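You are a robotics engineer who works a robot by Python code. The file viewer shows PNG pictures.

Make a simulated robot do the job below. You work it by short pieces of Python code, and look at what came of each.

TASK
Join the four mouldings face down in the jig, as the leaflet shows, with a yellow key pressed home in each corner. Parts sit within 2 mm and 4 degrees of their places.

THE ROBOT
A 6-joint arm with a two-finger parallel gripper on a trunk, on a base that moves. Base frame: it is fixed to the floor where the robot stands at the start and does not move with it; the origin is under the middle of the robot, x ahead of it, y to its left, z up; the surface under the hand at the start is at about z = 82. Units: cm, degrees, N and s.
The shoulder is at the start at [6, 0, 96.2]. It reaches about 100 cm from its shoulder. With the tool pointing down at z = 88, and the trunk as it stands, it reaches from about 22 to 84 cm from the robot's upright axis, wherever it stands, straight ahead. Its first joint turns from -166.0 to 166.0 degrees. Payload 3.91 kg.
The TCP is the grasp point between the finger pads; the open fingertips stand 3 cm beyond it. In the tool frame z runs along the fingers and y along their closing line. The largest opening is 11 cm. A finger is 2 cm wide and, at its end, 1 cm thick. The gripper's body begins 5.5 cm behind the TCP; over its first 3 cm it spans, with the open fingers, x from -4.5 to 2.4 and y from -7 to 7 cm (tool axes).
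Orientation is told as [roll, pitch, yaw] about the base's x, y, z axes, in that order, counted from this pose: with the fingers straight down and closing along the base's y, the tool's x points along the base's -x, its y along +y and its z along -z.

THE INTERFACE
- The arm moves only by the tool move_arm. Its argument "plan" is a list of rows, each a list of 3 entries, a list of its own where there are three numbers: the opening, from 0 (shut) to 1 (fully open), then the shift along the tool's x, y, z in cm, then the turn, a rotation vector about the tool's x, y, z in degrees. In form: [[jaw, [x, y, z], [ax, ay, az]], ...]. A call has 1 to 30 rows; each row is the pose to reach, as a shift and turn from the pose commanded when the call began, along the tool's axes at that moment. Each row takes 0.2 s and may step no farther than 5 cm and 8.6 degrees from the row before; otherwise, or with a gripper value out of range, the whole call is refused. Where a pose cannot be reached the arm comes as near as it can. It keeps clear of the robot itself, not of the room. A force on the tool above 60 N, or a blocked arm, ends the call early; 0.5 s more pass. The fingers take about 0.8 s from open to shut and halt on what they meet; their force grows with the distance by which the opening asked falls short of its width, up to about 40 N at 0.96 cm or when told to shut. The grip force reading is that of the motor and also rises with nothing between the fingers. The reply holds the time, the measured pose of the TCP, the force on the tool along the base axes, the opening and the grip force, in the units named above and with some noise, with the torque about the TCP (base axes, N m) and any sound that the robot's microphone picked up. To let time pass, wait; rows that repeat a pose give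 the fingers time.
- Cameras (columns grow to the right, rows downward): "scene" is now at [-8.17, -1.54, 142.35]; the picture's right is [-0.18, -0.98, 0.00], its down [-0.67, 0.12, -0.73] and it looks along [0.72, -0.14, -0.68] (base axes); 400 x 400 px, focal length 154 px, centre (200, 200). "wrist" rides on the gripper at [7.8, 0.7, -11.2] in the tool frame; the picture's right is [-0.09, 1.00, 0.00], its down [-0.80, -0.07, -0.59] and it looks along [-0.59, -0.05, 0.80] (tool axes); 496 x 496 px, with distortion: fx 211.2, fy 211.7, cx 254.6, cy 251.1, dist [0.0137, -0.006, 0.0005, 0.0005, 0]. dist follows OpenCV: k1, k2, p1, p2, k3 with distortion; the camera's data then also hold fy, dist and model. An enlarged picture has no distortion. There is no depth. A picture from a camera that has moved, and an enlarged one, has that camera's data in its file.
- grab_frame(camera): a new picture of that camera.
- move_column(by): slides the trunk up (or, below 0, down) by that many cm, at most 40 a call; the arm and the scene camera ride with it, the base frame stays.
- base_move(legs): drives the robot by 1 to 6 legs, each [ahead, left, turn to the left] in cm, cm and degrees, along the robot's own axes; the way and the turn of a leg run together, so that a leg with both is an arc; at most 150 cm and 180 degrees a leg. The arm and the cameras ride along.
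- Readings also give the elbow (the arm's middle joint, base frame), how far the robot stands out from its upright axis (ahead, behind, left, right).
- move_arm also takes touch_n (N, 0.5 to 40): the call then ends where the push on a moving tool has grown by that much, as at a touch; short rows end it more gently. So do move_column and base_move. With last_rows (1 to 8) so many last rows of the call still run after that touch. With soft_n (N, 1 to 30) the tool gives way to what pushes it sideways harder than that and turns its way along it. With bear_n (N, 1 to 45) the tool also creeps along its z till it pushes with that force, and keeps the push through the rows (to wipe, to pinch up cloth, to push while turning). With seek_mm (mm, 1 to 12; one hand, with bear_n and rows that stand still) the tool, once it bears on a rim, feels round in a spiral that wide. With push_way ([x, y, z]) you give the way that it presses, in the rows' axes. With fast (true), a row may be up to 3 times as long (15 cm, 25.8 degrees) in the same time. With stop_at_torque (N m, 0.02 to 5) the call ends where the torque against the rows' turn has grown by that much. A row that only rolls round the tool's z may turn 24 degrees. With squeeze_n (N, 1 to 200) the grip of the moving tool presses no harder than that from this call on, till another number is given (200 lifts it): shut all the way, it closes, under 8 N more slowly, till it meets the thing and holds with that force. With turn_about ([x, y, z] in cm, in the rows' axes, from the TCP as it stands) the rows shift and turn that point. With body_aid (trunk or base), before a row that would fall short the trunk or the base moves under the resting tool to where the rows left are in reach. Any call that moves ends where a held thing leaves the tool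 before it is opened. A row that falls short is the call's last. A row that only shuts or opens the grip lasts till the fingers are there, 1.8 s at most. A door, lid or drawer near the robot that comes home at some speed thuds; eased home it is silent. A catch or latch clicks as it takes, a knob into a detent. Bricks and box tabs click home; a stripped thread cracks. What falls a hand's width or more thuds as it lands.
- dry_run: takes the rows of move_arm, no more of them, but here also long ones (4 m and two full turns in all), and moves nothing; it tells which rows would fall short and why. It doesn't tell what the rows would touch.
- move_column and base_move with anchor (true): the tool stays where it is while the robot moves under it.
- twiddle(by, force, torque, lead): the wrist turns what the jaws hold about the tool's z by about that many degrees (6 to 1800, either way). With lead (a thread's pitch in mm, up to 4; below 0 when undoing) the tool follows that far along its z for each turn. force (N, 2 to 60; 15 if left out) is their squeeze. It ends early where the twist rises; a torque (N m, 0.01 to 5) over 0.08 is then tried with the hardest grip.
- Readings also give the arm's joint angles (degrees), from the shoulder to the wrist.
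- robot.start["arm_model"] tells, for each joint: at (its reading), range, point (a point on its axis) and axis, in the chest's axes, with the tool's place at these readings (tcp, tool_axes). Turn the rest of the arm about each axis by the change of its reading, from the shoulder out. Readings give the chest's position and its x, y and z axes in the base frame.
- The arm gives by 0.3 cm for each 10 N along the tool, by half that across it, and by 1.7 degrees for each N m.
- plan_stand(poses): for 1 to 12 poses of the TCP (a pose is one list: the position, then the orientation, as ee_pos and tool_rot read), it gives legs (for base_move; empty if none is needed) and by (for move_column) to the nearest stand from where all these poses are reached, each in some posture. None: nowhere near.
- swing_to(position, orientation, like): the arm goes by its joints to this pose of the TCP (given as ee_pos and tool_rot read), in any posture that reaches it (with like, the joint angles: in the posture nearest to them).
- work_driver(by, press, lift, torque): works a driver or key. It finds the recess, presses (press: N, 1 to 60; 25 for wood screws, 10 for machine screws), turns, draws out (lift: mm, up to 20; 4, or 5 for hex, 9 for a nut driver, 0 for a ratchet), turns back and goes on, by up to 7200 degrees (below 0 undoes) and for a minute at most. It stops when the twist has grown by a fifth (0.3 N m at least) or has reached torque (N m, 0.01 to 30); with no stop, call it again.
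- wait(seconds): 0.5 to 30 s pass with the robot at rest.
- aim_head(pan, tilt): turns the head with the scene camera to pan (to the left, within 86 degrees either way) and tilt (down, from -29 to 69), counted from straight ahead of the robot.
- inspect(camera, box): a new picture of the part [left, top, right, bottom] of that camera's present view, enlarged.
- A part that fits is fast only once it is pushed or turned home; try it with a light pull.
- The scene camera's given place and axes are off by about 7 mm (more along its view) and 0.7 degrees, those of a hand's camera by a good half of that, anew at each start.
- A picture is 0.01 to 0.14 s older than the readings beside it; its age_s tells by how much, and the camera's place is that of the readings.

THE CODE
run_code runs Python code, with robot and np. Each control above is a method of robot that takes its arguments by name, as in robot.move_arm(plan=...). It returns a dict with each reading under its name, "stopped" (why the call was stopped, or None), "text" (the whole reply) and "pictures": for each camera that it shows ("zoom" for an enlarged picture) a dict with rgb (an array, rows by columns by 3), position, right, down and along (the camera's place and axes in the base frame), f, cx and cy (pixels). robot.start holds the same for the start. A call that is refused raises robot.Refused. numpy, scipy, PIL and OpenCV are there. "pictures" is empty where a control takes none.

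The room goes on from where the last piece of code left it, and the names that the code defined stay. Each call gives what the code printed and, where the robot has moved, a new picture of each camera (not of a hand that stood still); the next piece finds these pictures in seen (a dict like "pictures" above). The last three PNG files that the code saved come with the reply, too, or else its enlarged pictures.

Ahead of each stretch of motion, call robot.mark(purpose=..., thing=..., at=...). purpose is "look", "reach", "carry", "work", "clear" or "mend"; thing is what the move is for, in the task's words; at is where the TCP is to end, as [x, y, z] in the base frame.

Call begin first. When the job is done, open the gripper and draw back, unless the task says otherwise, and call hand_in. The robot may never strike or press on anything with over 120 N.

Request:
begin()

```text
The code runs in /workdir/runs/start0.
clock: 0.0
ee_pos: [46.71, 22.56, 113.09]
tool_rot: [0.1, -0.1, 0.0]
contact_force: [0.1, 0.1, 1.1]
torque: [-0.02, 0.0, 0.0]
gripper_width: 10.99
finger_force: 0.2
joint angles: [-37.1, 19.9, 0.0, 69.7, 0.0, 90.4, 37.1]
elbow: [14.18, 5.87, 138.39]
trunk travel left (down, up): [-37.7, 16.3]
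robot x, y, heading: [-0.14, -0.08, -0.2]
stands out: [51.7, 28.0, 32.5, 28.0]
chest position: [0.1, 0.12, 96.17]
chest axes: [[1.0, 0.0, -0.0006], [0.0, 1.0, -0.0007], [0.0006, 0.0007, 1.0]]
head pan, tilt: [-10.6, 42.9]
at 0 s; pictures: scene, wrist
```

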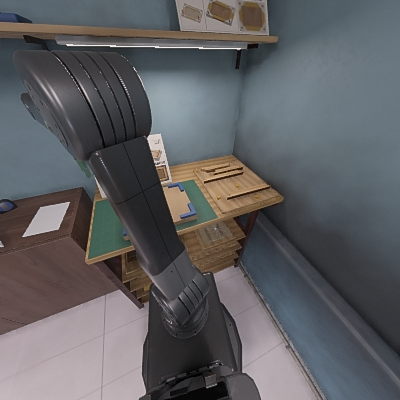

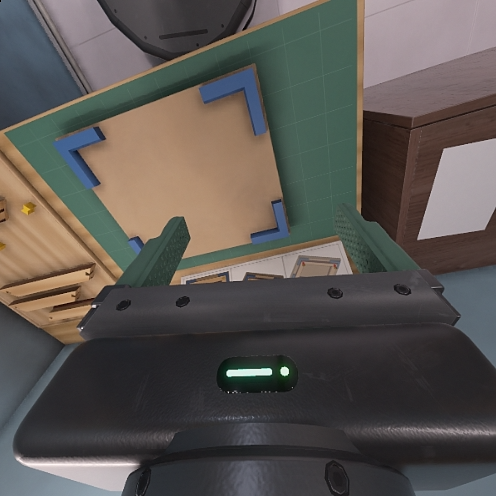

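```python
import numpy as np, cv2
from PIL import Image
print(robot.start.keys())
print(robot.start['arm_model'])
for k,v in robot.start['pictures'].items():
    print(k,{a:b for a,b in v.items() if a!='rgb'})
r=robot.inspect(camera='scene',box=[170,0,280,60]); 
r=robot.inspect(camera='scene',box=[180,145,290,225]); 
r=robot.inspect(camera='scene',box=[130,120,220,230]); 
print({a:b for a,b in r['pictures']['zoom'].items() if a!='rgb'}, r['pictures']['zoom']['rgb'].shape)
```

```text
dict_keys(['stopped', 'text', 'clock', 'ee_pos', 'tool_rot', 'contact_force', 'torque', 'gripper_width', 'finger_force', 'joint angles', 'elbow', 'trunk travel left (down, up)', 'robot x, y, heading', 'stands out', 'chest position', 'chest axes', 'head pan, tilt', 'pictures', 'arm_model'])
{'at': [-37.12, 19.89, 0.0, 69.68, -0.01, 90.43, 37.14], 'range': [[-164.0, 164.0], [-84.0, 118.0], [0.0, 0.0], [2.0, 152.0], [-164.0, 164.0], [-115.0, 115.0], [-172.0, 172.0]], 'point': [[5.95, -0.06, -17.98], [5.94, -0.07, 0.02], [9.43, 2.57, 12.15], [13.83, 5.89, 42.16], [23.05, 12.87, 37.26], [46.5, 22.45, 37.46], [46.5, 22.45, 30.46]], 'axis': [[0.0006, 0.0007, -1.0], [-0.6034, 0.7974, 0.0002], [0.0, 0.0, 0.0], [-0.6034, 0.7974, 0.0002], [0.7974, 0.6034, 0.0084], [-0.6034, 0.7974, 0.0001], [0.0006, 0.0006, -1.0]], 'slides': [False, False, False, False, False, False, False], 'tcp': [46.51, 22.46, 16.96], 'tool_axes': [[-1.0, 0.0004, -0.0006], [0.0004, 1.0, 0.0006], [0.0006, 0.0006, -1.0]]}
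scene {'position': array([ -8.17,  -1.54, 142.35]), 'right': array([-1.839e-01, -9.829e-01,  8.000e-04]), 'down': array([-0.6692,  0.1246, -0.7326]), 'along': array([ 0.72  , -0.1353, -0.6807]), 'f': 154.4, 'cx': 200.0, 'cy': 200.0, 'age_s': 0.115}
wrist {'position': array([ 38.79,  23.35, 124.22]), 'right': array([8.720e-02, 9.962e-01, 8.000e-04]), 'down': array([ 0.8006, -0.0706,  0.5951]), 'along': array([ 0.5929, -0.0512, -0.8037]), 'f': 211.2, 'cx': 254.6, 'cy': 251.1, 'fy': 211.7, 'dist': array([ 0.0137, -0.006 ,  0.0005,  0.0005,  0.    ]), 'model': 'radial', 'age_s': 0.109}
{'position': array([ -8.17,  -1.54, 142.35]), 'right': array([-1.839e-01, -9.829e-01,  8.000e-04]), 'down': array([-0.6692,  0.1246, -0.7326]), 'along': array([ 0.72  , -0.1353, -0.6807]), 'f': 561.6, 'cx': 290.9, 'cy': 290.9, 'age_s': 0.115} (400, 400, 3)
at 0 s; pictures: 002_zoom.png, 003_zoom.png, 004_zoom.png
```

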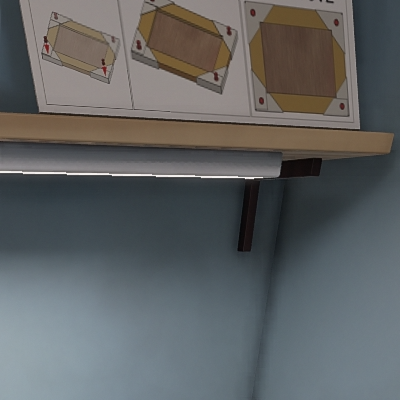

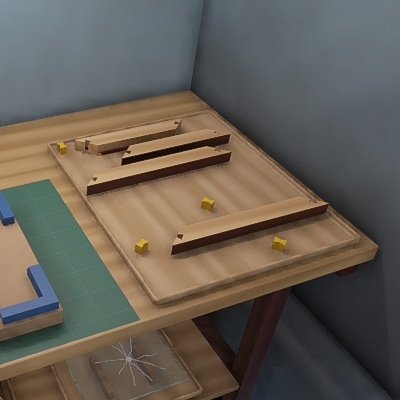

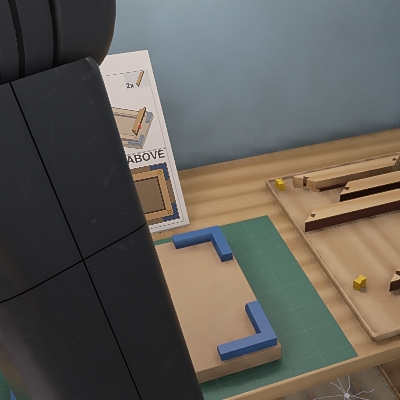

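```python
r=robot.inspect(camera='scene',box=[195,155,255,215]); 
r=robot.inspect(camera='wrist',box=[170,220,370,320]); 
r=robot.inspect(camera='wrist',box=[0,180,150,350]); 
```

```text
at 0 s; pictures: 005_zoom.png, 006_zoom.png, 007_zoom.png
```

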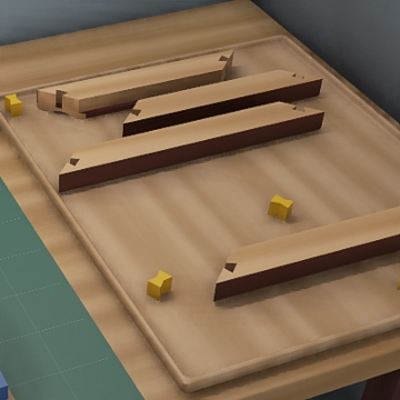

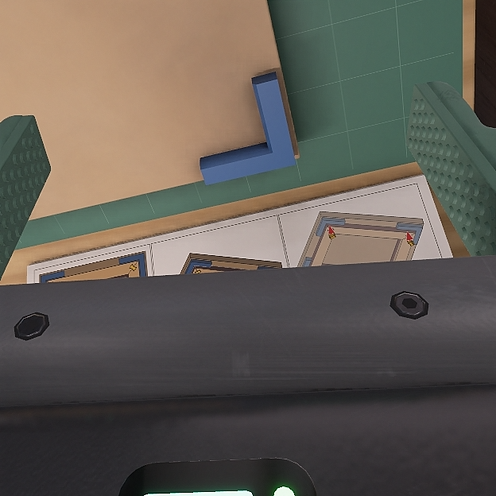

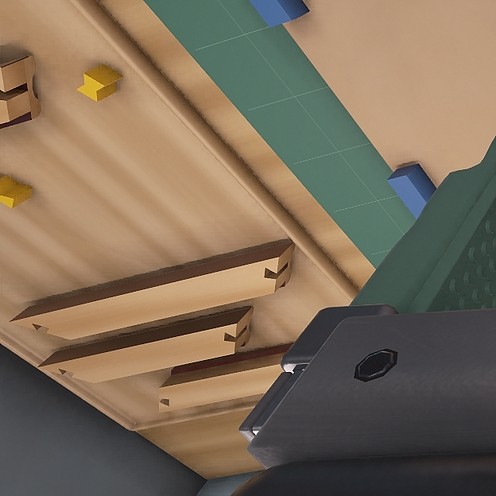

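```python
import pickle
from scipy.spatial.transform import Rotation as Rot
def camR(p):
    R=np.stack([p['right'],p['down'],p['along']],1).astype(float)
    U,S,Vt=np.linalg.svd(R); return U@Vt
def proj(p,X):
    X=np.asarray(X,float); c=(X-p['position'])@camR(p)
    x=c[...,0]/c[...,2]; y=c[...,1]/c[...,2]
    if 'dist' in p and p['dist'] is not None:
        k1,k2,p1,p2,k3=p['dist']; r2=x*x+y*y; k=1+k1*r2+k2*r2*r2+k3*r2**3
        x,y=x*k+2*p1*x*y+p2*(r2+2*x*x), y*k+p1*(r2+2*y*y)+2*p2*x*y
    return np.stack([p['cx']+p['f']*x,p['cy']+p.get('fy',p['f'])*y],-1),c[...,2]
def ray(p,uv):
    uv=np.asarray(uv,float)
    x=(uv[...,0]-p['cx'])/p['f']; y=(uv[...,1]-p['cy'])/p.get('fy',p['f'])
    if 'dist' in p and p['dist'] is not None:
        q=cv2.undistortPoints(np.stack([x,y],-1).reshape(-1,1,2),np.eye(3),np.array(p['dist'])).reshape(uv.shape); x,y=q[...,0],q[...,1]
    d=np.stack([x,y,np.ones_like(x)],-1)@camR(p).T
    return d/np.linalg.norm(d,axis=-1,keepdims=True)
def onz(p,uv,z):
    d=ray(p,uv); t=(z-p['position'][2])/d[...,2]
    return p['position']+d*t[...,None]
def zoom(cam,box):
    return robot.inspect(camera=cam,box=[float(b) for b in box])['pictures']['zoom']
def tiles(cam,box,size):
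    l,t,r,b=box; out=[]
    N=400 if cam=='scene' else 496
    nx=max(1,int(np.ceil((r-l-size)/(size*0.92)))+1); ny=max(1,int(np.ceil((b-t-size)/(size*0.92)))+1)
    for y in np.linspace(t,max(t,b-size),ny):
        for x in np.linspace(l,max(l,r-size),nx):
            x=int(min(max(x,0),N-size)); y=int(min(max(y,0),N-size))
            out.append(zoom(cam,[x,y,x+size,y+size]))
    return out
def ortho(ps,x0,x1,y0,y1,z,res):
    # picture: up=+x, left=+y
    xs=x1-(np.arange(int(round((x1-x0)/res)))+.5)*res; ys=y1-(np.arange(int(round((y1-y0)/res)))+.5)*res
    X,Y=np.meshgrid(xs,ys,indexing='ij'); P=np.stack([X,Y,np.full_like(X,z)],-1)
    return sample(ps,P)
def sample(ps,P):
    out=np.zeros(P.shape[:2]+(3,),np.uint8); best=np.full(P.shape[:2],-1.0)
    for p in ps:
        uv,d=proj(p,P); H,W=p['rgb'].shape[:2]
        m=np.minimum(np.minimum(uv[...,0],W-uv[...,0]),np.minimum(uv[...,1],H-uv[...,1])); m[d<=0]=-9
        s=(m>best)&(m>0)
        if not s.any(): continue
        im=cv2.remap(np.ascontiguousarray(p['rgb']),(uv[...,0]-.5).astype(np.float32),(uv[...,1]-.5).astype(np.float32),cv2.INTER_CUBIC,borderMode=cv2.BORDER_REPLICATE)
        out[s]=im[s]; best[s]=m[s]
    return out
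def grid(im,x0,x1,y0,y1,res,step=5):
    im=im.copy()
    for x in np.arange(np.ceil(x0/step)*step,x1,step):
        r=int(round((x1-x)/res)); cv2.line(im,(0,r),(10,r),(255,255,255),1); cv2.putText(im,'%g'%x,(12,r+4),0,0.4,(255,255,255),1)
        for y in np.arange(np.ceil(y0/step)*step,y1,step):
            c=int(round((y1-y)/res)); cv2.drawMarker(im,(c,r),(255,255,255),cv2.MARKER_CROSS,5,1)
    for y in np.arange(np.ceil(y0/step)*step,y1,step):
        c=int(round((y1-y)/res)); cv2.line(im,(c,0),(c,10),(255,255,255),1); cv2.putText(im,'%g'%y,(c-10,22),0,0.4,(255,255,255),1)
    return im
def save(im,n): Image.fromarray(im).save(n)
S0=tiles('scene',[140,140,290,240],66)
W0=tiles('wrist',[0,40,330,350],82)
print(len(S0),len(W0), {a:b for a,b in W0[0].items() if a!='rgb'})
save(grid(ortho(S0,25,95,-55,30,84,0.08),25,95,-55,30,0.08),'o_scene.png')
save(grid(ortho(W0,25,95,-55,30,84,0.08),25,95,-55,30,0.08),'o_wrist.png')
```

```text
6 25 {'position': array([ 38.79,  23.35, 124.22]), 'right': array([8.720e-02, 9.962e-01, 8.000e-04]), 'down': array([ 0.8006, -0.0706,  0.5951]), 'along': array([ 0.5929, -0.0512, -0.8037]), 'f': 1238.2, 'cx': 1502.0, 'cy': 1244.7, 'age_s': 0.109}
at 0 s; pictures: o_scene.png, o_wrist.png
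```

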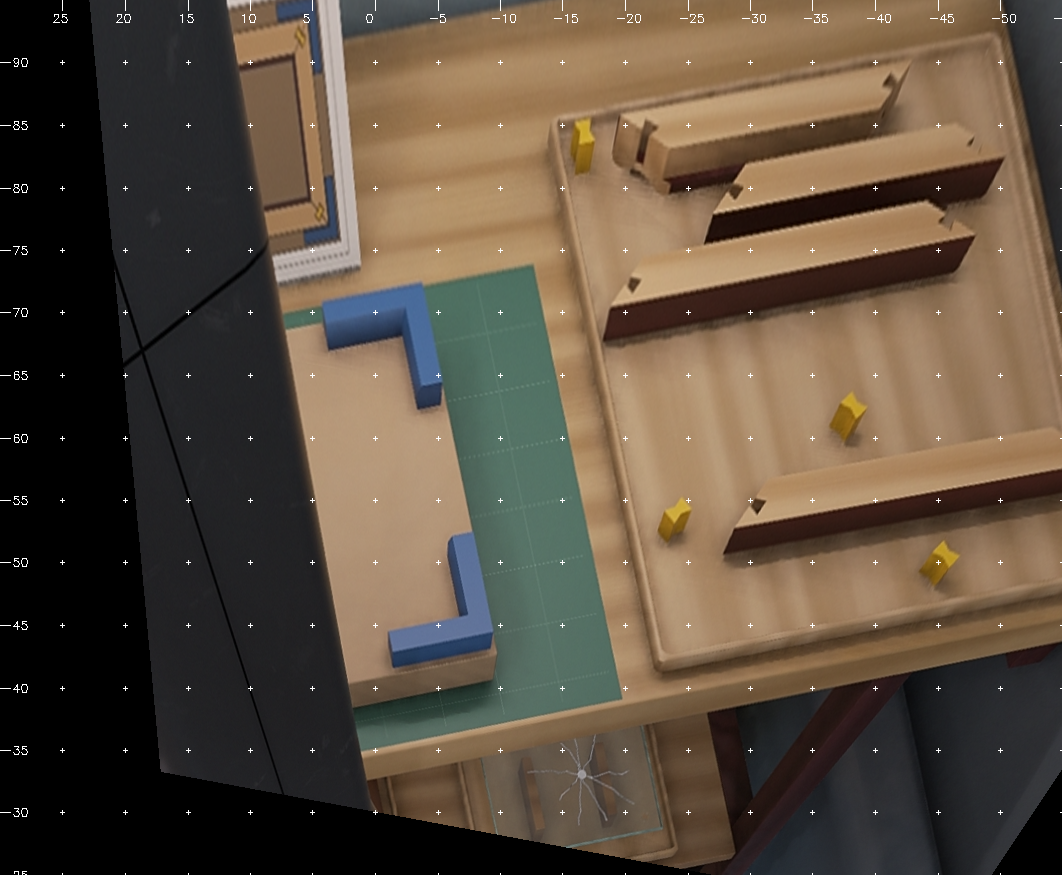

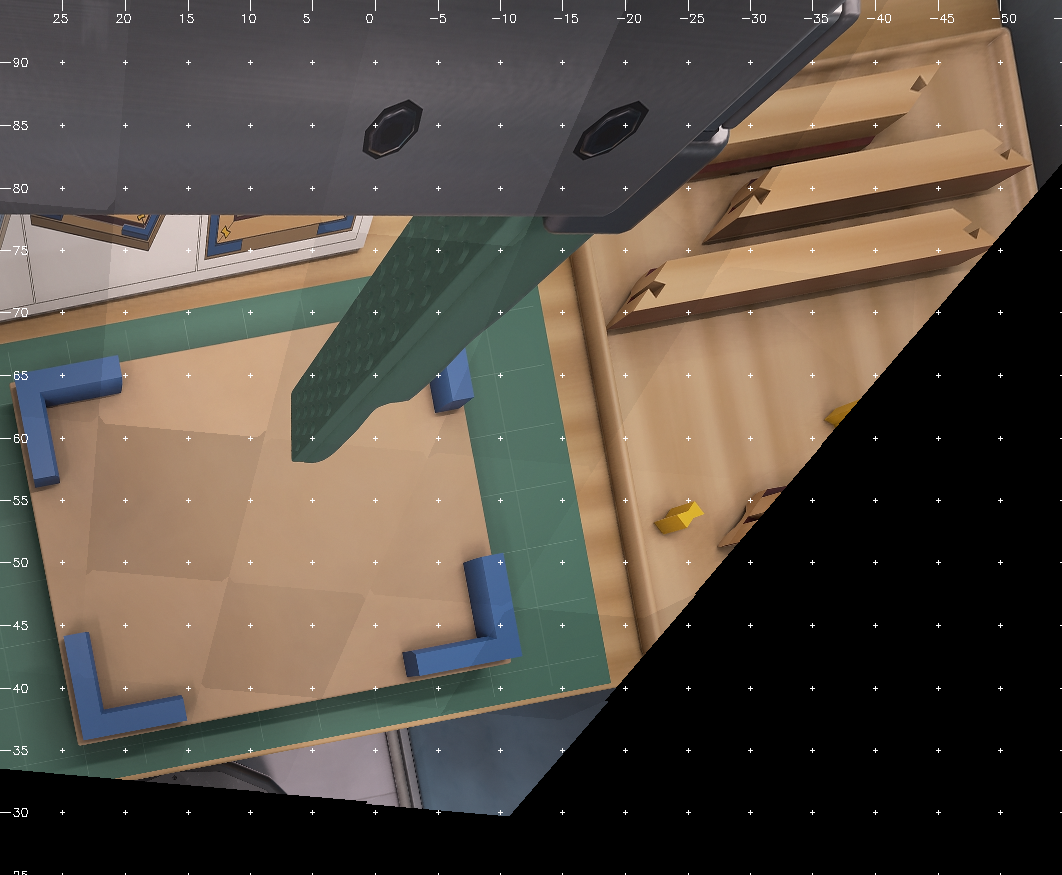

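```python
def tri(rays):
    A=np.zeros((3,3)); b=np.zeros(3)
    for o,d in rays:
        d=d/np.linalg.norm(d); M=np.eye(3)-np.outer(d,d); A+=M; b+=M@o
    X=np.linalg.solve(A,b)
    return X,[round(float(np.linalg.norm(np.cross(X-o,d/np.linalg.norm(d)))),3) for o,d in rays]
def o2w(c,r): return np.array([95-r*0.08,30-c*0.08,84])
cs=S0[0]['position']; cw=W0[0]['position']
for n,a,b in [('mat corner',(622,699),(610,683)),('jig br top outer',(492,645),(521,656)),('jig br top end',(389,631),(416,651)),('key top',(678,511),(690,514)),('B tip top',(610,313),(634,305)),('B in top',(642,266),(660,266)),('C tip top',(713,213),(729,219)),('C tip R',(1004,156),(1031,165)),('D tip R',(911,61),(938,66)),('B tip bot',(603,341),(606,332))]:
    print(n,*tri([(cs,o2w(*a)-cs),(cw,o2w(*b)-cw)]))
z=zoom('wrist',[0,185,50,235]); z=zoom('wrist',[60,255,110,305]); z=zoom('scene',[196,160,226,190])
print(robot.plan_stand(poses=[[83,-30,87,0,0,-79.5],[50,23,88,0,0,10],[40,6,88,0,0,-79.5],[81,-16,87,0,0,0]]))
```

```text
mat corner [ 40.37649336 -20.2867238   82.49490334] [0.074, 0.074]
jig br top outer [42.05357873 -9.38717263 86.06530839] [0.45, 0.45]
jig br top end [42.49198677 -1.31930704 86.55043541] [0.273, 0.273]
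key top [ 53.46116374 -24.0375141   84.79929386] [0.149, 0.149]
B tip top [ 69.02112145 -18.71061256  85.28296031] [0.499, 0.499]
B in top [ 72.35986865 -21.07979468  85.24205021] [0.236, 0.236]
C tip top [ 76.09826631 -26.49926413  85.34271875] [0.071, 0.071]
C tip R [ 79.68956227 -48.79545766  85.89324835] [0.062, 0.062]
D tip R [ 87.14558036 -41.62903356  85.89451079] [0.113, 0.113]
B tip bot [ 68.35816601 -18.44198869  83.77587171] [0.229, 0.229]
{'stopped': None, 'text': 'legs: [[7.5, -15.0, 0.0]]\nby: 10.0', 'legs': [[7.5, -15.0, 0.0]], 'by': 10.0, 'pictures': {}}
at 0 s; pictures: scene, wrist, 039_zoom.png, 040_zoom.png, 041_zoom.png
```

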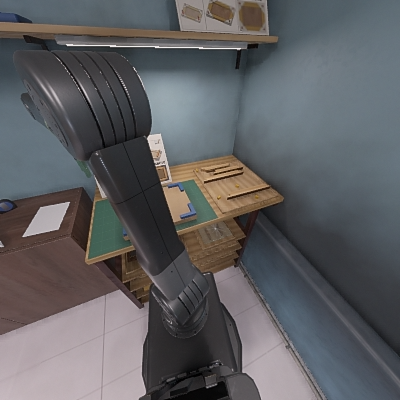

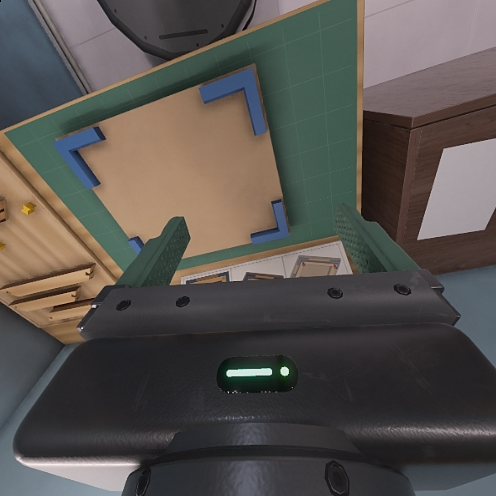

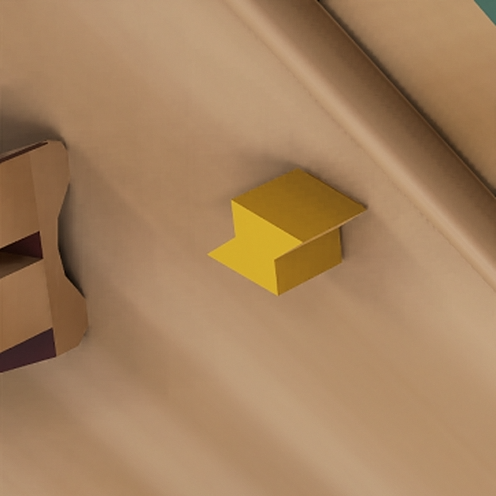

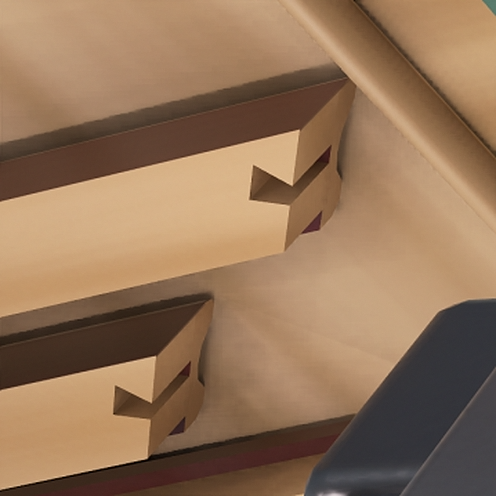

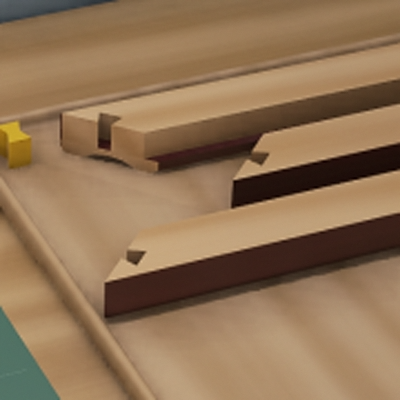

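```python
W0b=tiles('wrist',[40,50,300,270],82)
robot.mark(purpose='reach',thing='mouldings on the tray',at=[51.7,5.5,113])
r=robot.base_move(legs=[[5,-17,0]])
print(r['text'])
```

```text
clock: 1.6
ee_pos: [51.69, 5.39, 113.06]
tool_rot: [0.0, 0.0, -0.1]
contact_force: [0.4, -0.9, -1.5]
torque: [-0.01, -0.03, 0.0]
gripper_width: 10.99
finger_force: 0.1
joint angles: [-37.1, 19.9, 0.0, 69.6, 0.0, 90.5, 37.1]
elbow: [18.72, -11.18, 138.12]
trunk travel left (down, up): [-37.7, 16.3]
robot x, y, heading: [5.03, -16.76, 0.0]
stands out: [51.7, 28.0, 32.6, 28.0]
chest position: [5.05, -17.08, 96.19]
chest axes: [[1.0, -0.0018, -0.0004], [0.0018, 1.0, -0.0013], [0.0004, 0.0013, 1.0]]
head pan, tilt: [-10.6, 42.9]
at 2 s; pictures: scene, wrist, 053_zoom.png, 054_zoom.png, 055_zoom.png
```

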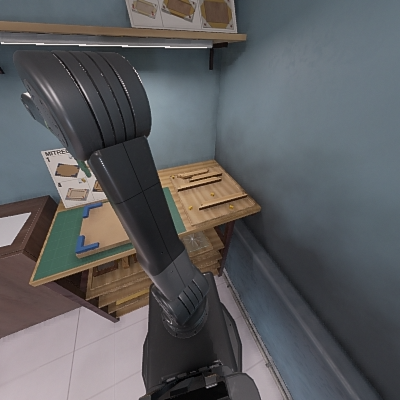

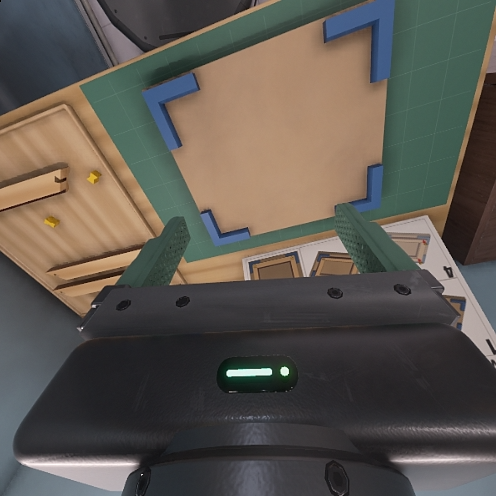

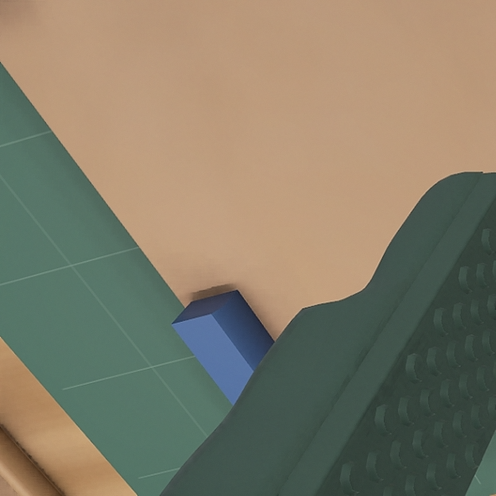

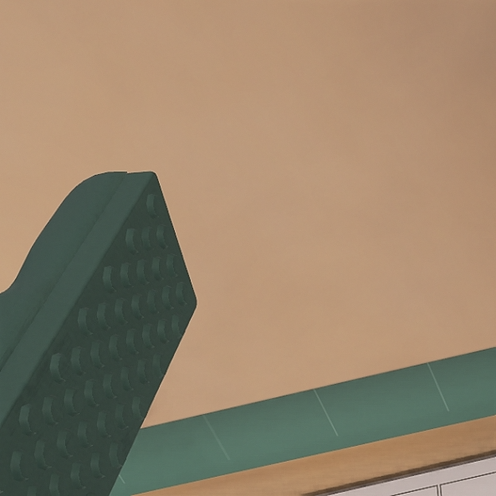

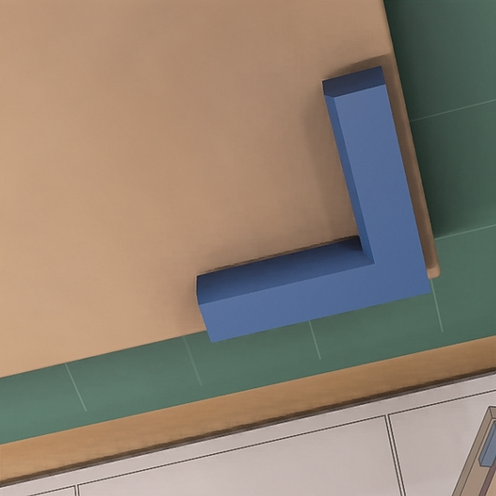

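```python
W1=tiles('wrist',[0,0,420,320],82)
S1=tiles('scene',[40,140,270,270],66)
print(np.array([p['position'] for p in W1]).std(0), np.array([p['along'] for p in W1]).std(0))
g=robot.grab_frame(camera='wrist'); print(g['text'], g.keys(), g['pictures']['wrist']['position'], W1[0]['position'], seen['wrist']['position'])
z=zoom('scene',[38,145,104,211]); save(cv2.resize(z['rgb'],None,fx=2,fy=2,interpolation=cv2.INTER_CUBIC),'a.png')
z=zoom('wrist',[235,205,365,335]); save(z['rgb'][::-1,::-1].copy(),'b.png')
z=zoom('wrist',[370,210,496,336]); save(z['rgb'][::-1,::-1].copy(),'c.png')
```

```text
[7.10542736e-15 2.66453526e-15 8.52651283e-14] [2.22044605e-16 2.77555756e-17 3.33066907e-16]
taken dict_keys(['stopped', 'text', 'taken', 'pictures']) [ 43.85   6.12 124.26] [ 43.85   6.12 124.26] [ 43.85   6.12 124.26]
at 2 s; pictures: a.png, b.png, c.png
```

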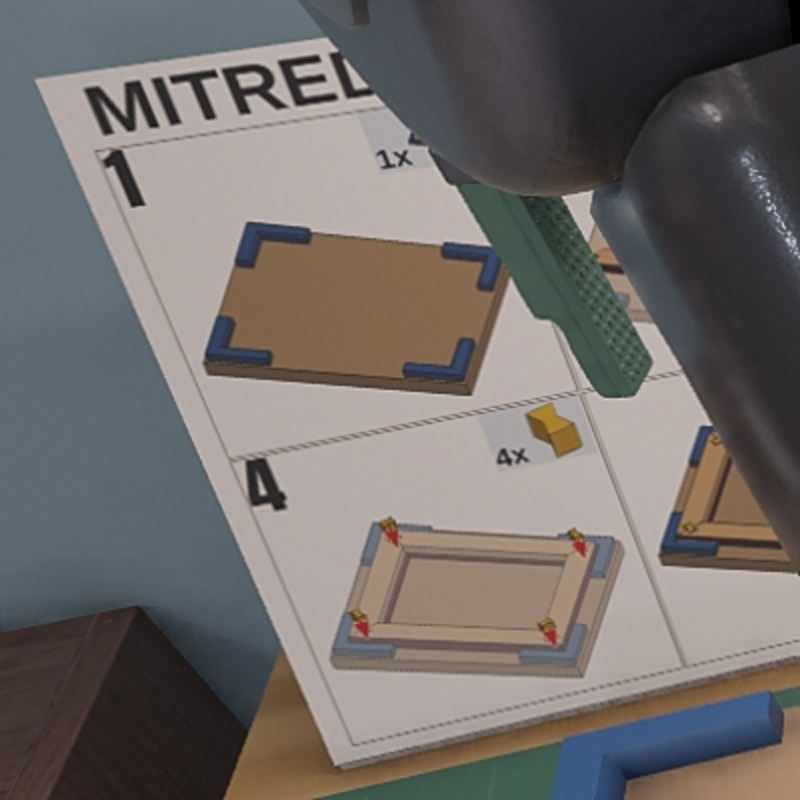

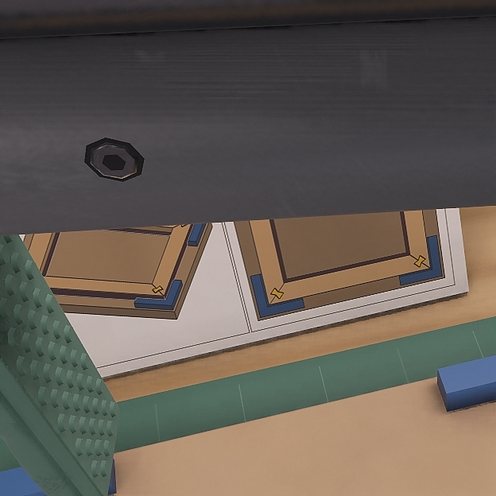

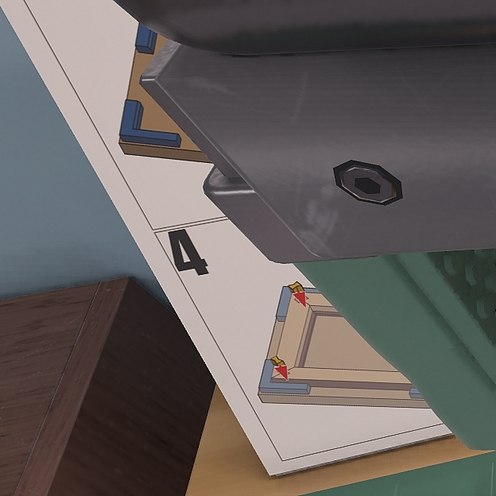

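```python
R0=np.diag([-1.,1,-1])
def RT(rpy): return Rot.from_euler('xyz',rpy,degrees=True).as_matrix()@R0
def rpy_of(R): return Rot.from_matrix(R@R0.T).as_euler('xyz',degrees=True)
TH=10.5
Rt=Rot.from_euler('z',TH,degrees=True).as_matrix()
def T2W(p): return np.asarray(p,float)@Rt.T
def W2T(p): return np.asarray(p,float)@Rt
cmd=dict(p=np.array([51.69,5.39,113.08]),rpy=np.array([0,0,-0.05]),jaw=1.0)
LOG=[]
last=r
VIEWS={}
VIEWS['v0']=dict(t=W0+W0b,ee=np.array(robot.start['ee_pos']),rpy=np.array(robot.start['tool_rot']),w=10.99,full=robot.start['pictures']['wrist'])
VIEWS['v1']=dict(t=W1,ee=np.array(r['ee_pos']),rpy=np.array(r['tool_rot']),w=10.99,full=g['pictures']['wrist'])
def send(poses,**kw):
    global last
    Rc=RT(cmd['rpy']); rows=[]; prev=np.zeros(3)
    for p,rpy,j in poses:
        rv=Rot.from_matrix(Rc.T@RT(rpy)).as_rotvec(degrees=True)
        n=np.linalg.norm(rv)
        if n>1e-6:
            alt=rv-360*rv/n
            if np.linalg.norm(alt-prev)<np.linalg.norm(rv-prev): rv=alt
        prev=rv
        rows.append([float(np.clip(j,0,1)),[float(a) for a in Rc.T@(np.asarray(p)-cmd['p'])],[float(a) for a in rv]])
    if kw.pop('dry',False):
        print(robot.dry_run(plan=rows)['text']); return
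    r=robot.move_arm(plan=rows,**kw); last=r
    p,rpy,j=poses[-1]
    if r['stopped'] is None:
        cmd.update(p=np.array(p,float),rpy=np.array(rpy,float),jaw=j)
    else:
        cmd.update(p=np.array(r['ee_pos'],float),rpy=np.array(rpy,float) if np.abs(np.array(r['tool_rot'])-rpy).max()<1 else np.array(r['tool_rot'],float),jaw=j)
    LOG.append(dict(cmd={k:np.copy(v) for k,v in cmd.items()},r={k:v for k,v in r.items() if k!='pictures'}))
    extra=[l for l in r['text'].split('\n') if l.split(':')[0] not in ('clock','ee_pos','tool_rot','contact_force','torque','gripper_width','finger_force','joint angles','elbow','trunk travel left (down, up)','robot x, y, heading','stands out','chest position','chest axes','head pan, tilt')]
    print('t',r['clock'],'stop',r['stopped'],'| ee',r['ee_pos'],'T',W2T(r['ee_pos']).round(2),'err',(np.array(r['ee_pos'])-p).round(2),'rot',r['tool_rot'],'| F',r['contact_force'],'M',r['torque'],'| w',r['gripper_width'],r['finger_force'],'| q',r['joint angles'],extra)
    return r
def ease(t): 
    t=np.clip(t,0,1); return t*t*(3-2*t)
def trap(t,a=0.25):
    t=np.clip(t,0,1); v=1/(1-a)
    return np.where(t<a,v*t*t/(2*a),np.where(t>1-a,1-v*(1-t)**2/(2*a),v*(t-a/2)))
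def path(p,rpy=None,jaw=None,via=(),vmax=4.0,wmax=8.2,rspan=(0,1),jspan=(0,0.7),nmin=2):
    from scipy.special import comb
    P=np.array([cmd['p']]+[np.array(v,float) for v in via]+[np.array(p,float)]); k=len(P)-1
    if rpy is None: rpy=cmd['rpy']
    if np.isscalar(rpy): rpy=[0,0,rpy]
    rpy=np.array(rpy,float); jaw=cmd['jaw'] if jaw is None else jaw
    ss=np.linspace(0,1,400); C=sum(comb(k,i)*(ss**i*(1-ss)**(k-i))[:,None]*P[i] for i in range(k+1))
    L=np.r_[0,np.cumsum(np.linalg.norm(np.diff(C,axis=0),axis=1))]+ss*1e-9
    for n in range(nmin,90):
        t=np.arange(n+1)/n; s=trap(t)*L[-1]
        X=np.stack([np.interp(s,L,C[:,i]) for i in range(3)],1)
        A=cmd['rpy']+trap((t-rspan[0])/(rspan[1]-rspan[0]),0.15)[:,None]*(rpy-cmd['rpy'])
        J=cmd['jaw']+np.clip((t-jspan[0])/(jspan[1]-jspan[0]),0,1)*(jaw-cmd['jaw'])
        if np.linalg.norm(np.diff(X,axis=0),axis=1).max()<=vmax and np.linalg.norm(np.diff(A,axis=0),axis=1).max()<=wmax: break
    return [(X[i],A[i],float(J[i])) for i in range(1,n+1)]
def go(p,rpy=None,jaw=None,via=(),vmax=4.0,wmax=8.2,rspan=(0,1),jspan=(0,0.7),nmin=2,**kw):
    ps=path(p,rpy,jaw,via,vmax,wmax,rspan,jspan,nmin)
    assert len(ps)<=30,len(ps)
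    return send(ps,**kw)
def view(name,box=(0,0,496,330)):
    VIEWS[name]=dict(t=tiles('wrist',box,82),ee=np.array(last['ee_pos']),rpy=np.array(last['tool_rot']),w=last['gripper_width'],full=robot.grab_frame(camera='wrist')['pictures']['wrist'],cmd={k:np.copy(v) for k,v in cmd.items()})
tgt=T2W([47.5,-46.5,105])
print(tgt)
go(tgt,-79.5,dry=True)
robot.mark(purpose='reach',thing='first long moulding',at=[float(a) for a in tgt])
go(tgt,-79.5)
view('v2')
S2=tiles('scene',[40,140,270,270],66)
z=zoom('scene',[38,135,138,215]); 
z1=zoom('scene',[70,135,136,201]); save(cv2.resize(z1['rgb'],None,fx=2,fy=2,interpolation=cv2.INTER_CUBIC),'a.png')
```

```text
[ 55.17856004 -37.06516574 105.        ]
every row is in reach
t 5.6 stop None | ee [54.95, -37.11, 105.0] T [ 47.27 -46.5  105.  ] err [-0.23 -0.04  0.  ] rot [-0.2, 0.0, -79.7] | F [-0.3, 1.0, -0.7] M [0.0, -0.04, 0.0] | w 10.99 0.1 | q [16.5, 24.5, 0.0, 76.5, 0.0, 79.1, 63.0] ["joints allow a turn about the tool's z of: [110.0, -230.0]"]
at 6 s; pictures: scene, wrist, a.png
```

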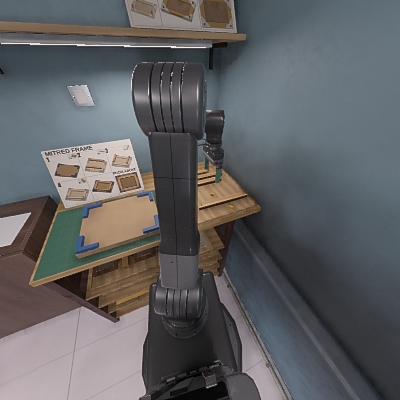

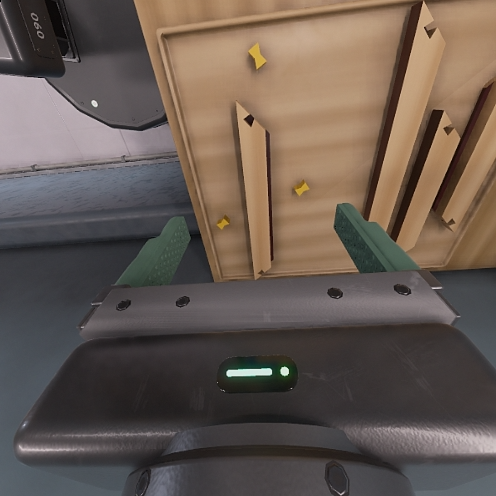

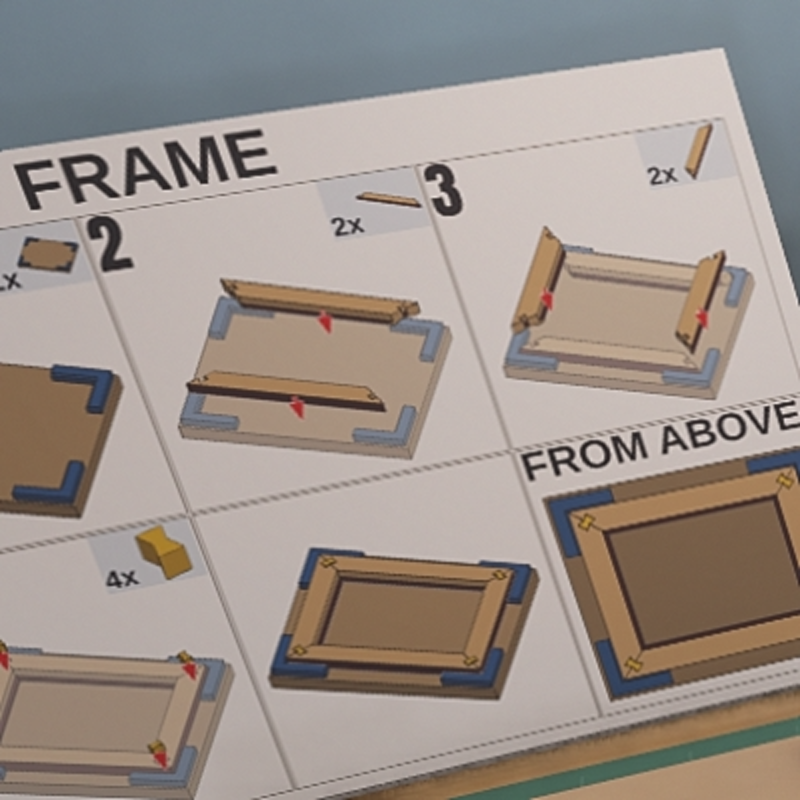

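```python
def orthoT(ps,u0,u1,v0,v1,z,res,step=5):
    us=u1-(np.arange(int(round((u1-u0)/res)))+.5)*res; vs=v1-(np.arange(int(round((v1-v0)/res)))+.5)*res
    U,V=np.meshgrid(us,vs,indexing='ij'); P=T2W(np.stack([U,V,np.full_like(U,z)],-1))
    im=sample(ps,P)
    return grid(im,u0,u1,v0,v1,res,step) if step else im
save(orthoT(VIEWS['v2']['t'],35,85,-70,-26,85.5,0.045),'a.png')
save(orthoT(VIEWS['v1']['t'],35,73,-22,20,86.3,0.04),'b.png')
save(orthoT(VIEWS['v1']['t'],35,85,-70,-26,85.5,0.045),'c.png')
```

```text
at 6 s; pictures: a.png, b.png, c.png
```

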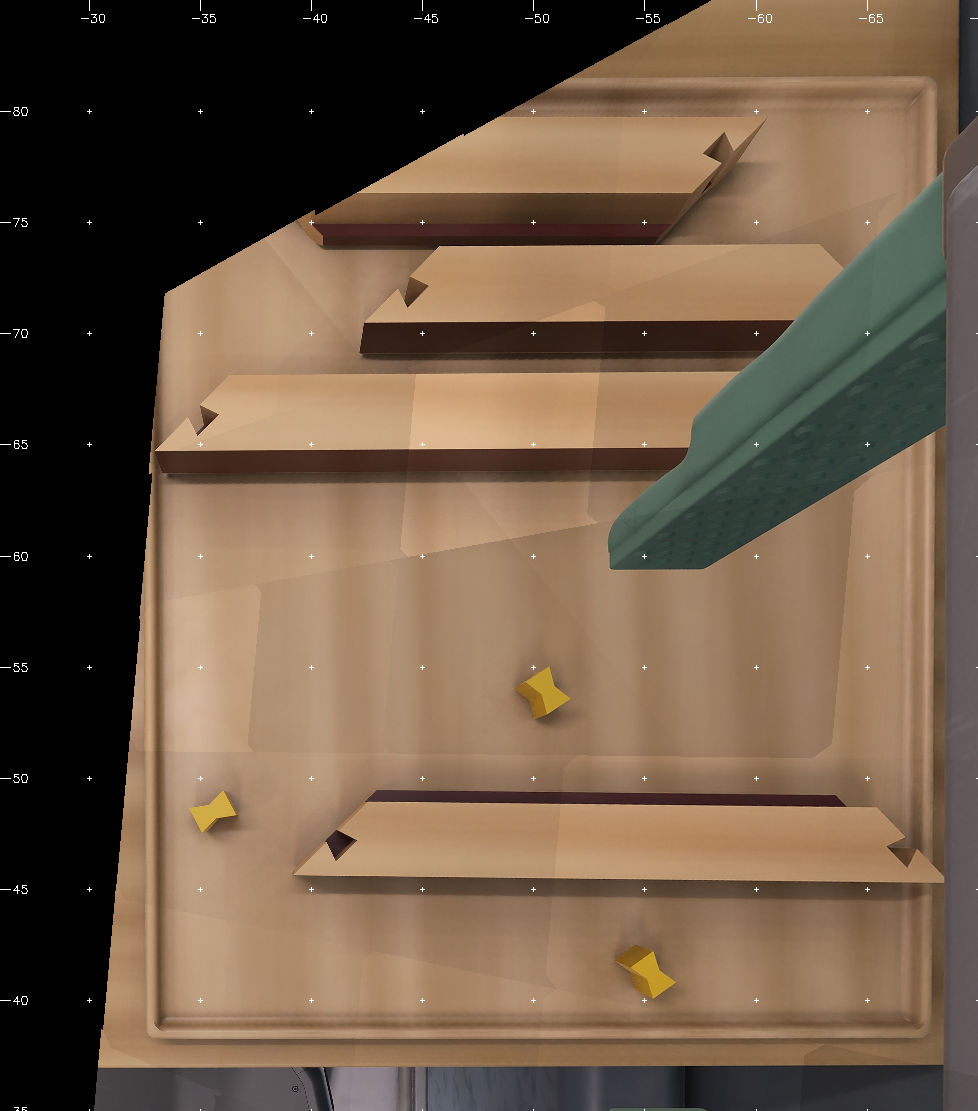

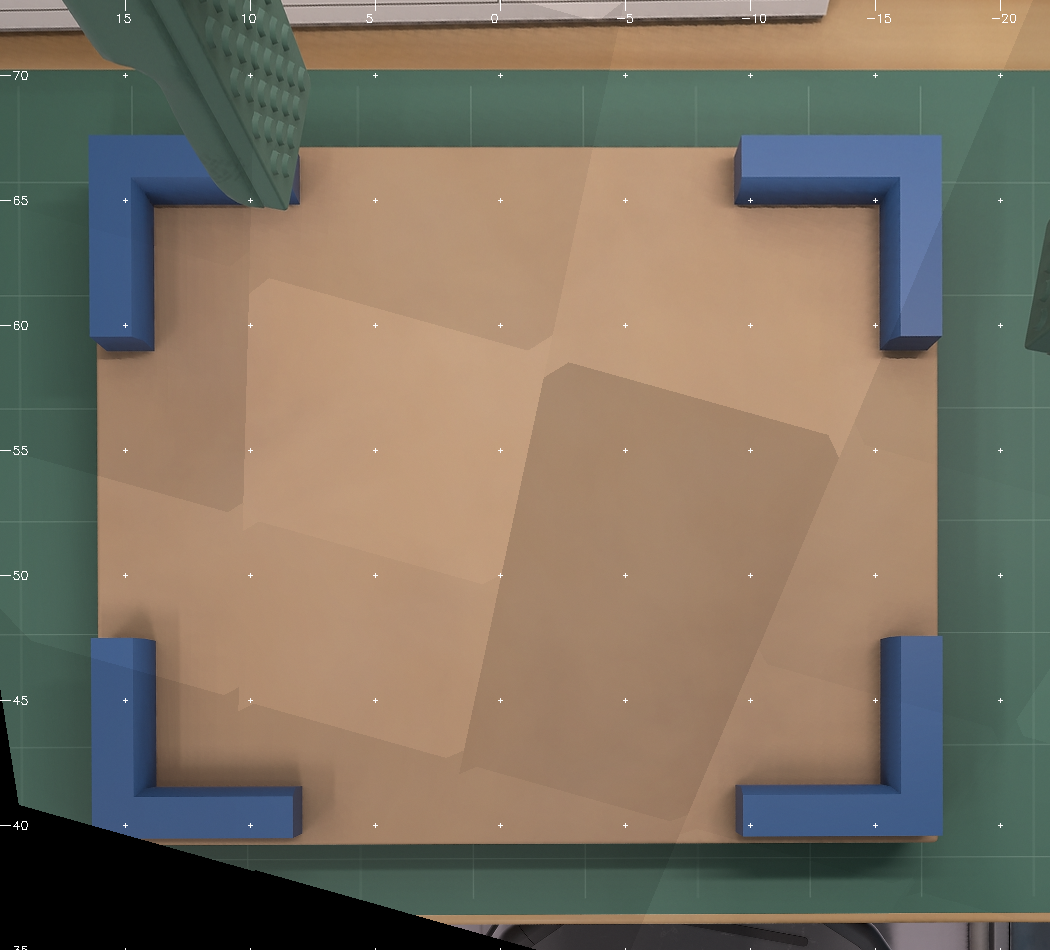

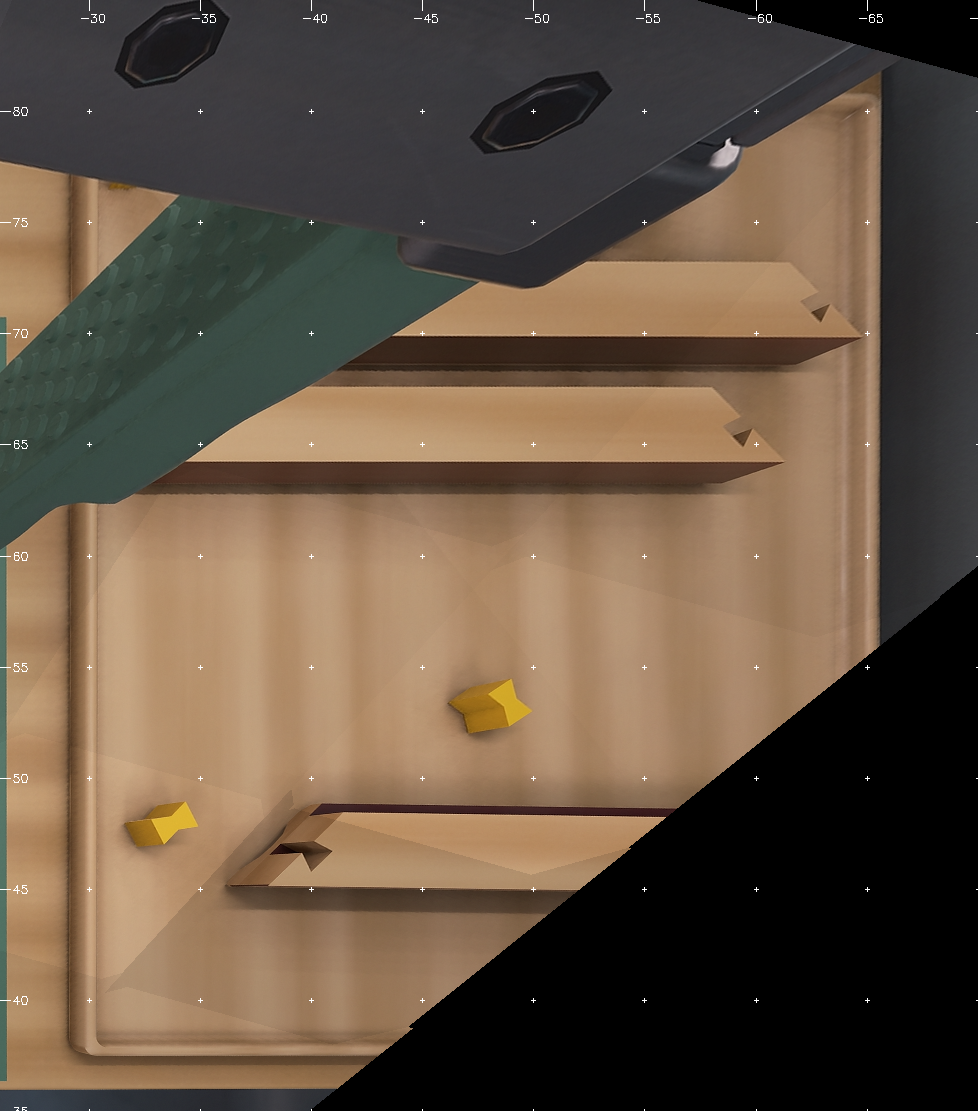

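```python
from scipy.optimize import least_squares
from scipy.spatial import ConvexHull
from scipy.ndimage import gaussian_filter1d
# parameters: name -> value ; priors: name -> (mean, sigma)
P={}; PR={}
def addp(n,v,s): P[n]=np.array(v,float); PR[n]=(np.array(v,float),np.ones(len(v))*np.array(s,float))
addp('cam',[0]*6,[.4,.4,.4,.5,.5,.5])
addp('jig',[53.6,-0.6,86.3,0,0,0],[2,2,2,.01,.01,2])
addp('jigd',[12.35,15.35,1.65,6.3],[1,1,.5,.5])   # top inner half dims, top width, arm length from top inner corner
addp('md',[29.4,23.4,3.35,2.45,0.35,0.95,0.68],[1,1,.5,.5,.3,.3,.3]) # Llong,Lshort,w,slot pos,neck,depth,base
addp('kd',[0.9,0.62,0.32],[.3,.3,.3])
addp('zs',[85.3,85.0],[1,1])
def rigid(x): return Rot.from_euler('xyz',x[3:6],degrees=True).as_matrix(),x[:3]
def mould_poly(Q,long):
    Ll,Ls,w,s,n,d,b=Q['md']; L=Ll if long else Ls
    # local: x inward from the outer edge, y along
    e=np.array([1,-1])/2**.5; m=np.array([-1,-1])/2**.5; t=np.array([0,L/2])
    a=[t,t+e*(s-n),t+e*(s-b)+m*d,t+e*(s+b)+m*d,t+e*(s+n),t+e*w*2**.5]
    pts=np.array(a+[p*[1,-1] for p in a[::-1]])
    return np.c_[pts,np.zeros(len(pts))]
def key_poly(Q):
    l,b,n=Q['kd']; return np.array([[l,b,0],[0,n,0],[-l,b,0],[-l,-b,0],[0,-n,0],[l,-b,0]])
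def jig_polys(Q):
    a,b,t,l=Q['jigd']; out=[]
    for sx in (1,-1):
        for sy in (1,-1):
            out.append(np.array([[a,b,0],[a,b-l,0],[a+t,b-l,0],[a+t,b+t,0],[a-l,b+t,0],[a-l,b,0]])*[sx,sy,1])
    return out
OBJ={'jig':dict(kind='jig',views=None)}
def addobj(n,kind,x,views,mode='tray',sig=None):
    OBJ[n]=dict(kind=kind,views=views,mode=mode); addp(n,x,sig if sig is not None else ([2,2,10] if len(x)==3 else [2,2,2,5,5,10]))
def toolT(Q,v):
    V=VIEWS[v]; d=Q['n_'+v]
    return Rot.from_rotvec(d[3:],degrees=True).as_matrix()@V['Rtool'],V['ptool']+d[:3]
def objpose(Q,n,v=None):
    o=OBJ[n]; x=Q[n]
    if len(x)==3:
        z=Q['zs'][1 if o['kind']=='key' else 0] if o['mode']=='tray' else Q['zj'][0]
        x=np.array([x[0],x[1],z,0,0,x[2]])
    R,t=rigid(x)
    if o.get('mode')=='hand':
        Rv,pv=toolT(Q,v); Rv=Rv@R0; return Rv@R,Rv@t+pv
    return R,t
def polys(Q,n):
    k=OBJ[n]['kind']
    return jig_polys(Q) if k=='jig' else [key_poly(Q)] if k=='key' else [mould_poly(Q,k=='long')]
def edges(Q,n,v=None):
    R,t=objpose(Q,n,v)
    E=np.concatenate([np.stack([p,np.roll(p,-1,0)],1) for p in polys(Q,n)])
    if 'extra' in OBJ[n]: E=np.concatenate([E,OBJ[n]['extra'](Q)])
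    return E@R.T+t
# nominal camera in the tool frame
ms=[(RT(V['rpy']).T@camR(V['full']),RT(V['rpy']).T@(V['full']['position']-V['ee'])) for V in VIEWS.values()]
for a,b in ms: print(Rot.from_matrix(a).as_euler('xyz',degrees=True).round(3),b.round(3))
RC=Rot.from_matrix([a for a,b in ms]).mean().as_matrix(); PC=np.mean([b for a,b in ms],0)
def regview(v):
    V=VIEWS[v]; Rc=Rt.T@camR(V['full']); V['Rtool']=Rc@RC.T; V['ptool']=W2T(V['full']['position'])-V['Rtool']@PC
    addp('n_'+v,[0]*6,[.03,.03,.03,.07,.07,.07])
def camT(Q,v):
    R,p=toolT(Q,v); c=Q['cam']
    return R@Rot.from_rotvec(c[3:],degrees=True).as_matrix()@RC,p+R@(PC+c[:3])
for v in VIEWS: regview(v)
addobj('A','long',[45.3,-53.3,-0.6],None); addobj('B','long',[64.5,-47.2,0.2],None)
addobj('C','short',[70.2,-53.6,0.2],None); addobj('D','short',[79.5,-48.3,180],None)
addobj('k1','key',[48.3,-35.1,-65],None); addobj('k2','key',[53.7,-50.1,28],None); addobj('k3','key',[41,-55,35],None)
# hand-read points to start from: (view, object, vertex, point on the ortho plane)
def oT(c,r): return np.array([85-r*.045,-26-c*.045,85.5])
def oJ(c,r): return np.array([73-r*.04,20-c*.04,86.3])
def o0(c,r): return W2T(o2w(c,r))
PTS=[('v2','A',0,oT(294,874)),('v2','A',5,oT(366,801)),('v2','A',6,oT(877,808)),('v2','B',0,oT(155,451)),('v2','B',5,oT(229,376)),('v2','C',0,oT(364,323)),('v2','C',5,oT(439,247)),('v2','C',6,oT(820,244)),('v2','D',0,oT(767,118)),
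('v1','A',0,oT(269,886)),('v1','A',5,oT(342,813)),('v1','B',11,oT(784,462)),('v1','B',6,oT(713,388)),('v1','C',11,oT(862,337)),('v1','C',6,oT(791,263)),
('v1','jig',3,oJ(89,135)),('v1','jig',9,oJ(941,135)),('v1','jig',21,oJ(943,835)),('v1','jig',12,oJ(134,796)),
('v0','B',0,o0(634,305)),('v0','B',5,o0(660,266)),('v0','C',0,o0(729,219)),('v0','C',11,o0(1031,165)),('v0','D',0,o0(938,66)),('v0','jig',21,o0(521,656)),('v0','jig',3,o0(15,373)),('v0','jig',15,o0(83,739))]
def solve(resf,names,loss='soft_l1',verbose=True):
    idx=np.cumsum([0]+[len(P[n]) for n in names])
    def unp(x):
        Q=dict(P)
        for i,n in enumerate(names): Q[n]=x[idx[i]:idx[i+1]]
        return Q
    m=np.concatenate([PR[n][0] for n in names]); s=np.concatenate([PR[n][1] for n in names])
    x=np.concatenate([P[n] for n in names])
    for it in range(4):
        r0=resf(unp(x)); J=np.zeros((len(r0),len(x)))
        for i in range(len(x)):
            y=x.copy(); y[i]+=1e-4; J[:,i]=(resf(unp(y))-r0)/1e-4
        dx=np.zeros(len(x))
        for k in range(15):
            rr=r0+J@dx; w=1/(1+(rr/1.0)**2) if (k>4 or it>0) else 1/np.sqrt(1+rr**2)
            H=J.T@(J*w[:,None])+np.diag(1/s**2); dx=-np.linalg.solve(H,J.T@(w*r0)+(x-m)/s**2)
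        x=x+dx
        if np.abs(dx).max()<0.02: break
    P.update({k:np.array(v) for k,v in unp(x).items()}); sd=np.sqrt(np.diag(np.linalg.inv(H)))
    if verbose:
        for i,n in enumerate(names): print(n,P[n].round(3),'+-',sd[idx[i]:idx[i+1]].round(3))
    return resf(P)
def res_pts(Q):
    out=[]
    for v,n,i,X in PTS:
        f=VIEWS[v]['full']; c=(T2W(X)-f['position'])@camR(f); R,p=camT(Q,v); d=(edges(Q,n,v)[i,0]-p)@R
        out.append((d[:2]/d[2]-c[:2]/c[2])*1238/4)
    return np.concatenate(out)
np.set_printoptions(suppress=True,linewidth=200)
rr=solve(res_pts,['cam','jig','jigd','md','zs','A','B','C','D','n_v0','n_v1','n_v2']); print((rr*4).round(1))
```

```text
[-3.6427e+01 -6.1000e-02  9.5003e+01] [  7.901   0.809 -11.142]
[-36.38   -0.206  95.116] [  7.841   0.716 -11.2  ]
[-36.427   0.136  94.912] [  7.73    0.603 -11.212]
cam [-0.313 -0.155 -0.096  0.427 -0.029  0.398] +- [0.233 0.244 0.367 0.127 0.248 0.252]
jig [53.894 -1.22  86.243  0.    -0.    -0.242] +- [0.224 0.228 0.438 0.01  0.01  0.259]
jigd [12.415 15.402  1.647  6.3  ] +- [0.129 0.136 0.071 0.5  ]
md [30.382 24.369  3.406  2.45   0.35   0.95   0.68 ] +- [0.296 0.26  0.05  0.5   0.3   0.3   0.3  ]
zs [84.761 85.   ] +- [0.442 1.   ]
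A [ 44.911 -54.71   -1.081] +- [0.251 0.293 0.417]
B [ 64.706 -48.484  -0.172] +- [0.366 0.298 0.402]
C [ 70.537 -55.153  -0.104] +- [0.422 0.351 0.429]
D [ 79.617 -49.291 180.572] +- [1.477 0.377 6.972]
n_v0 [-0.01  -0.007  0.009 -0.066  0.018 -0.023] +- [0.029 0.03  0.03  0.063 0.067 0.062]
n_v1 [ 0.012  0.008 -0.01   0.065 -0.022  0.022] +- [0.029 0.03  0.029 0.063 0.067 0.063]
n_v2 [-0.002  0.     0.001  0.006  0.007 -0.006] +- [0.03  0.03  0.03  0.07  0.07  0.068]
[ -0.7  -1.7  -0.7   4.7   0.7   0.6   0.8   0.4   0.2  -0.8   0.9   1.2  -0.3  -1.4  -2.6   0.6  -0.5  -0.5   1.6   0.2  -0.1   0.3   0.2  -0.7   1.4  -1.5   1.8   0.2   2.9  -0.5  -2.2   1.4   0.3
  -0.6   2.    0.7   0.7   0.5  -3.6 -11.8  -6.2   3.9 -11.4   0.3  -0.3   0.4   0.1   1.5  -3.   -0.1   1.6  -1.9  -0.5  -0.7]
at 6 s; pictures: none, as the robot has not moved
```

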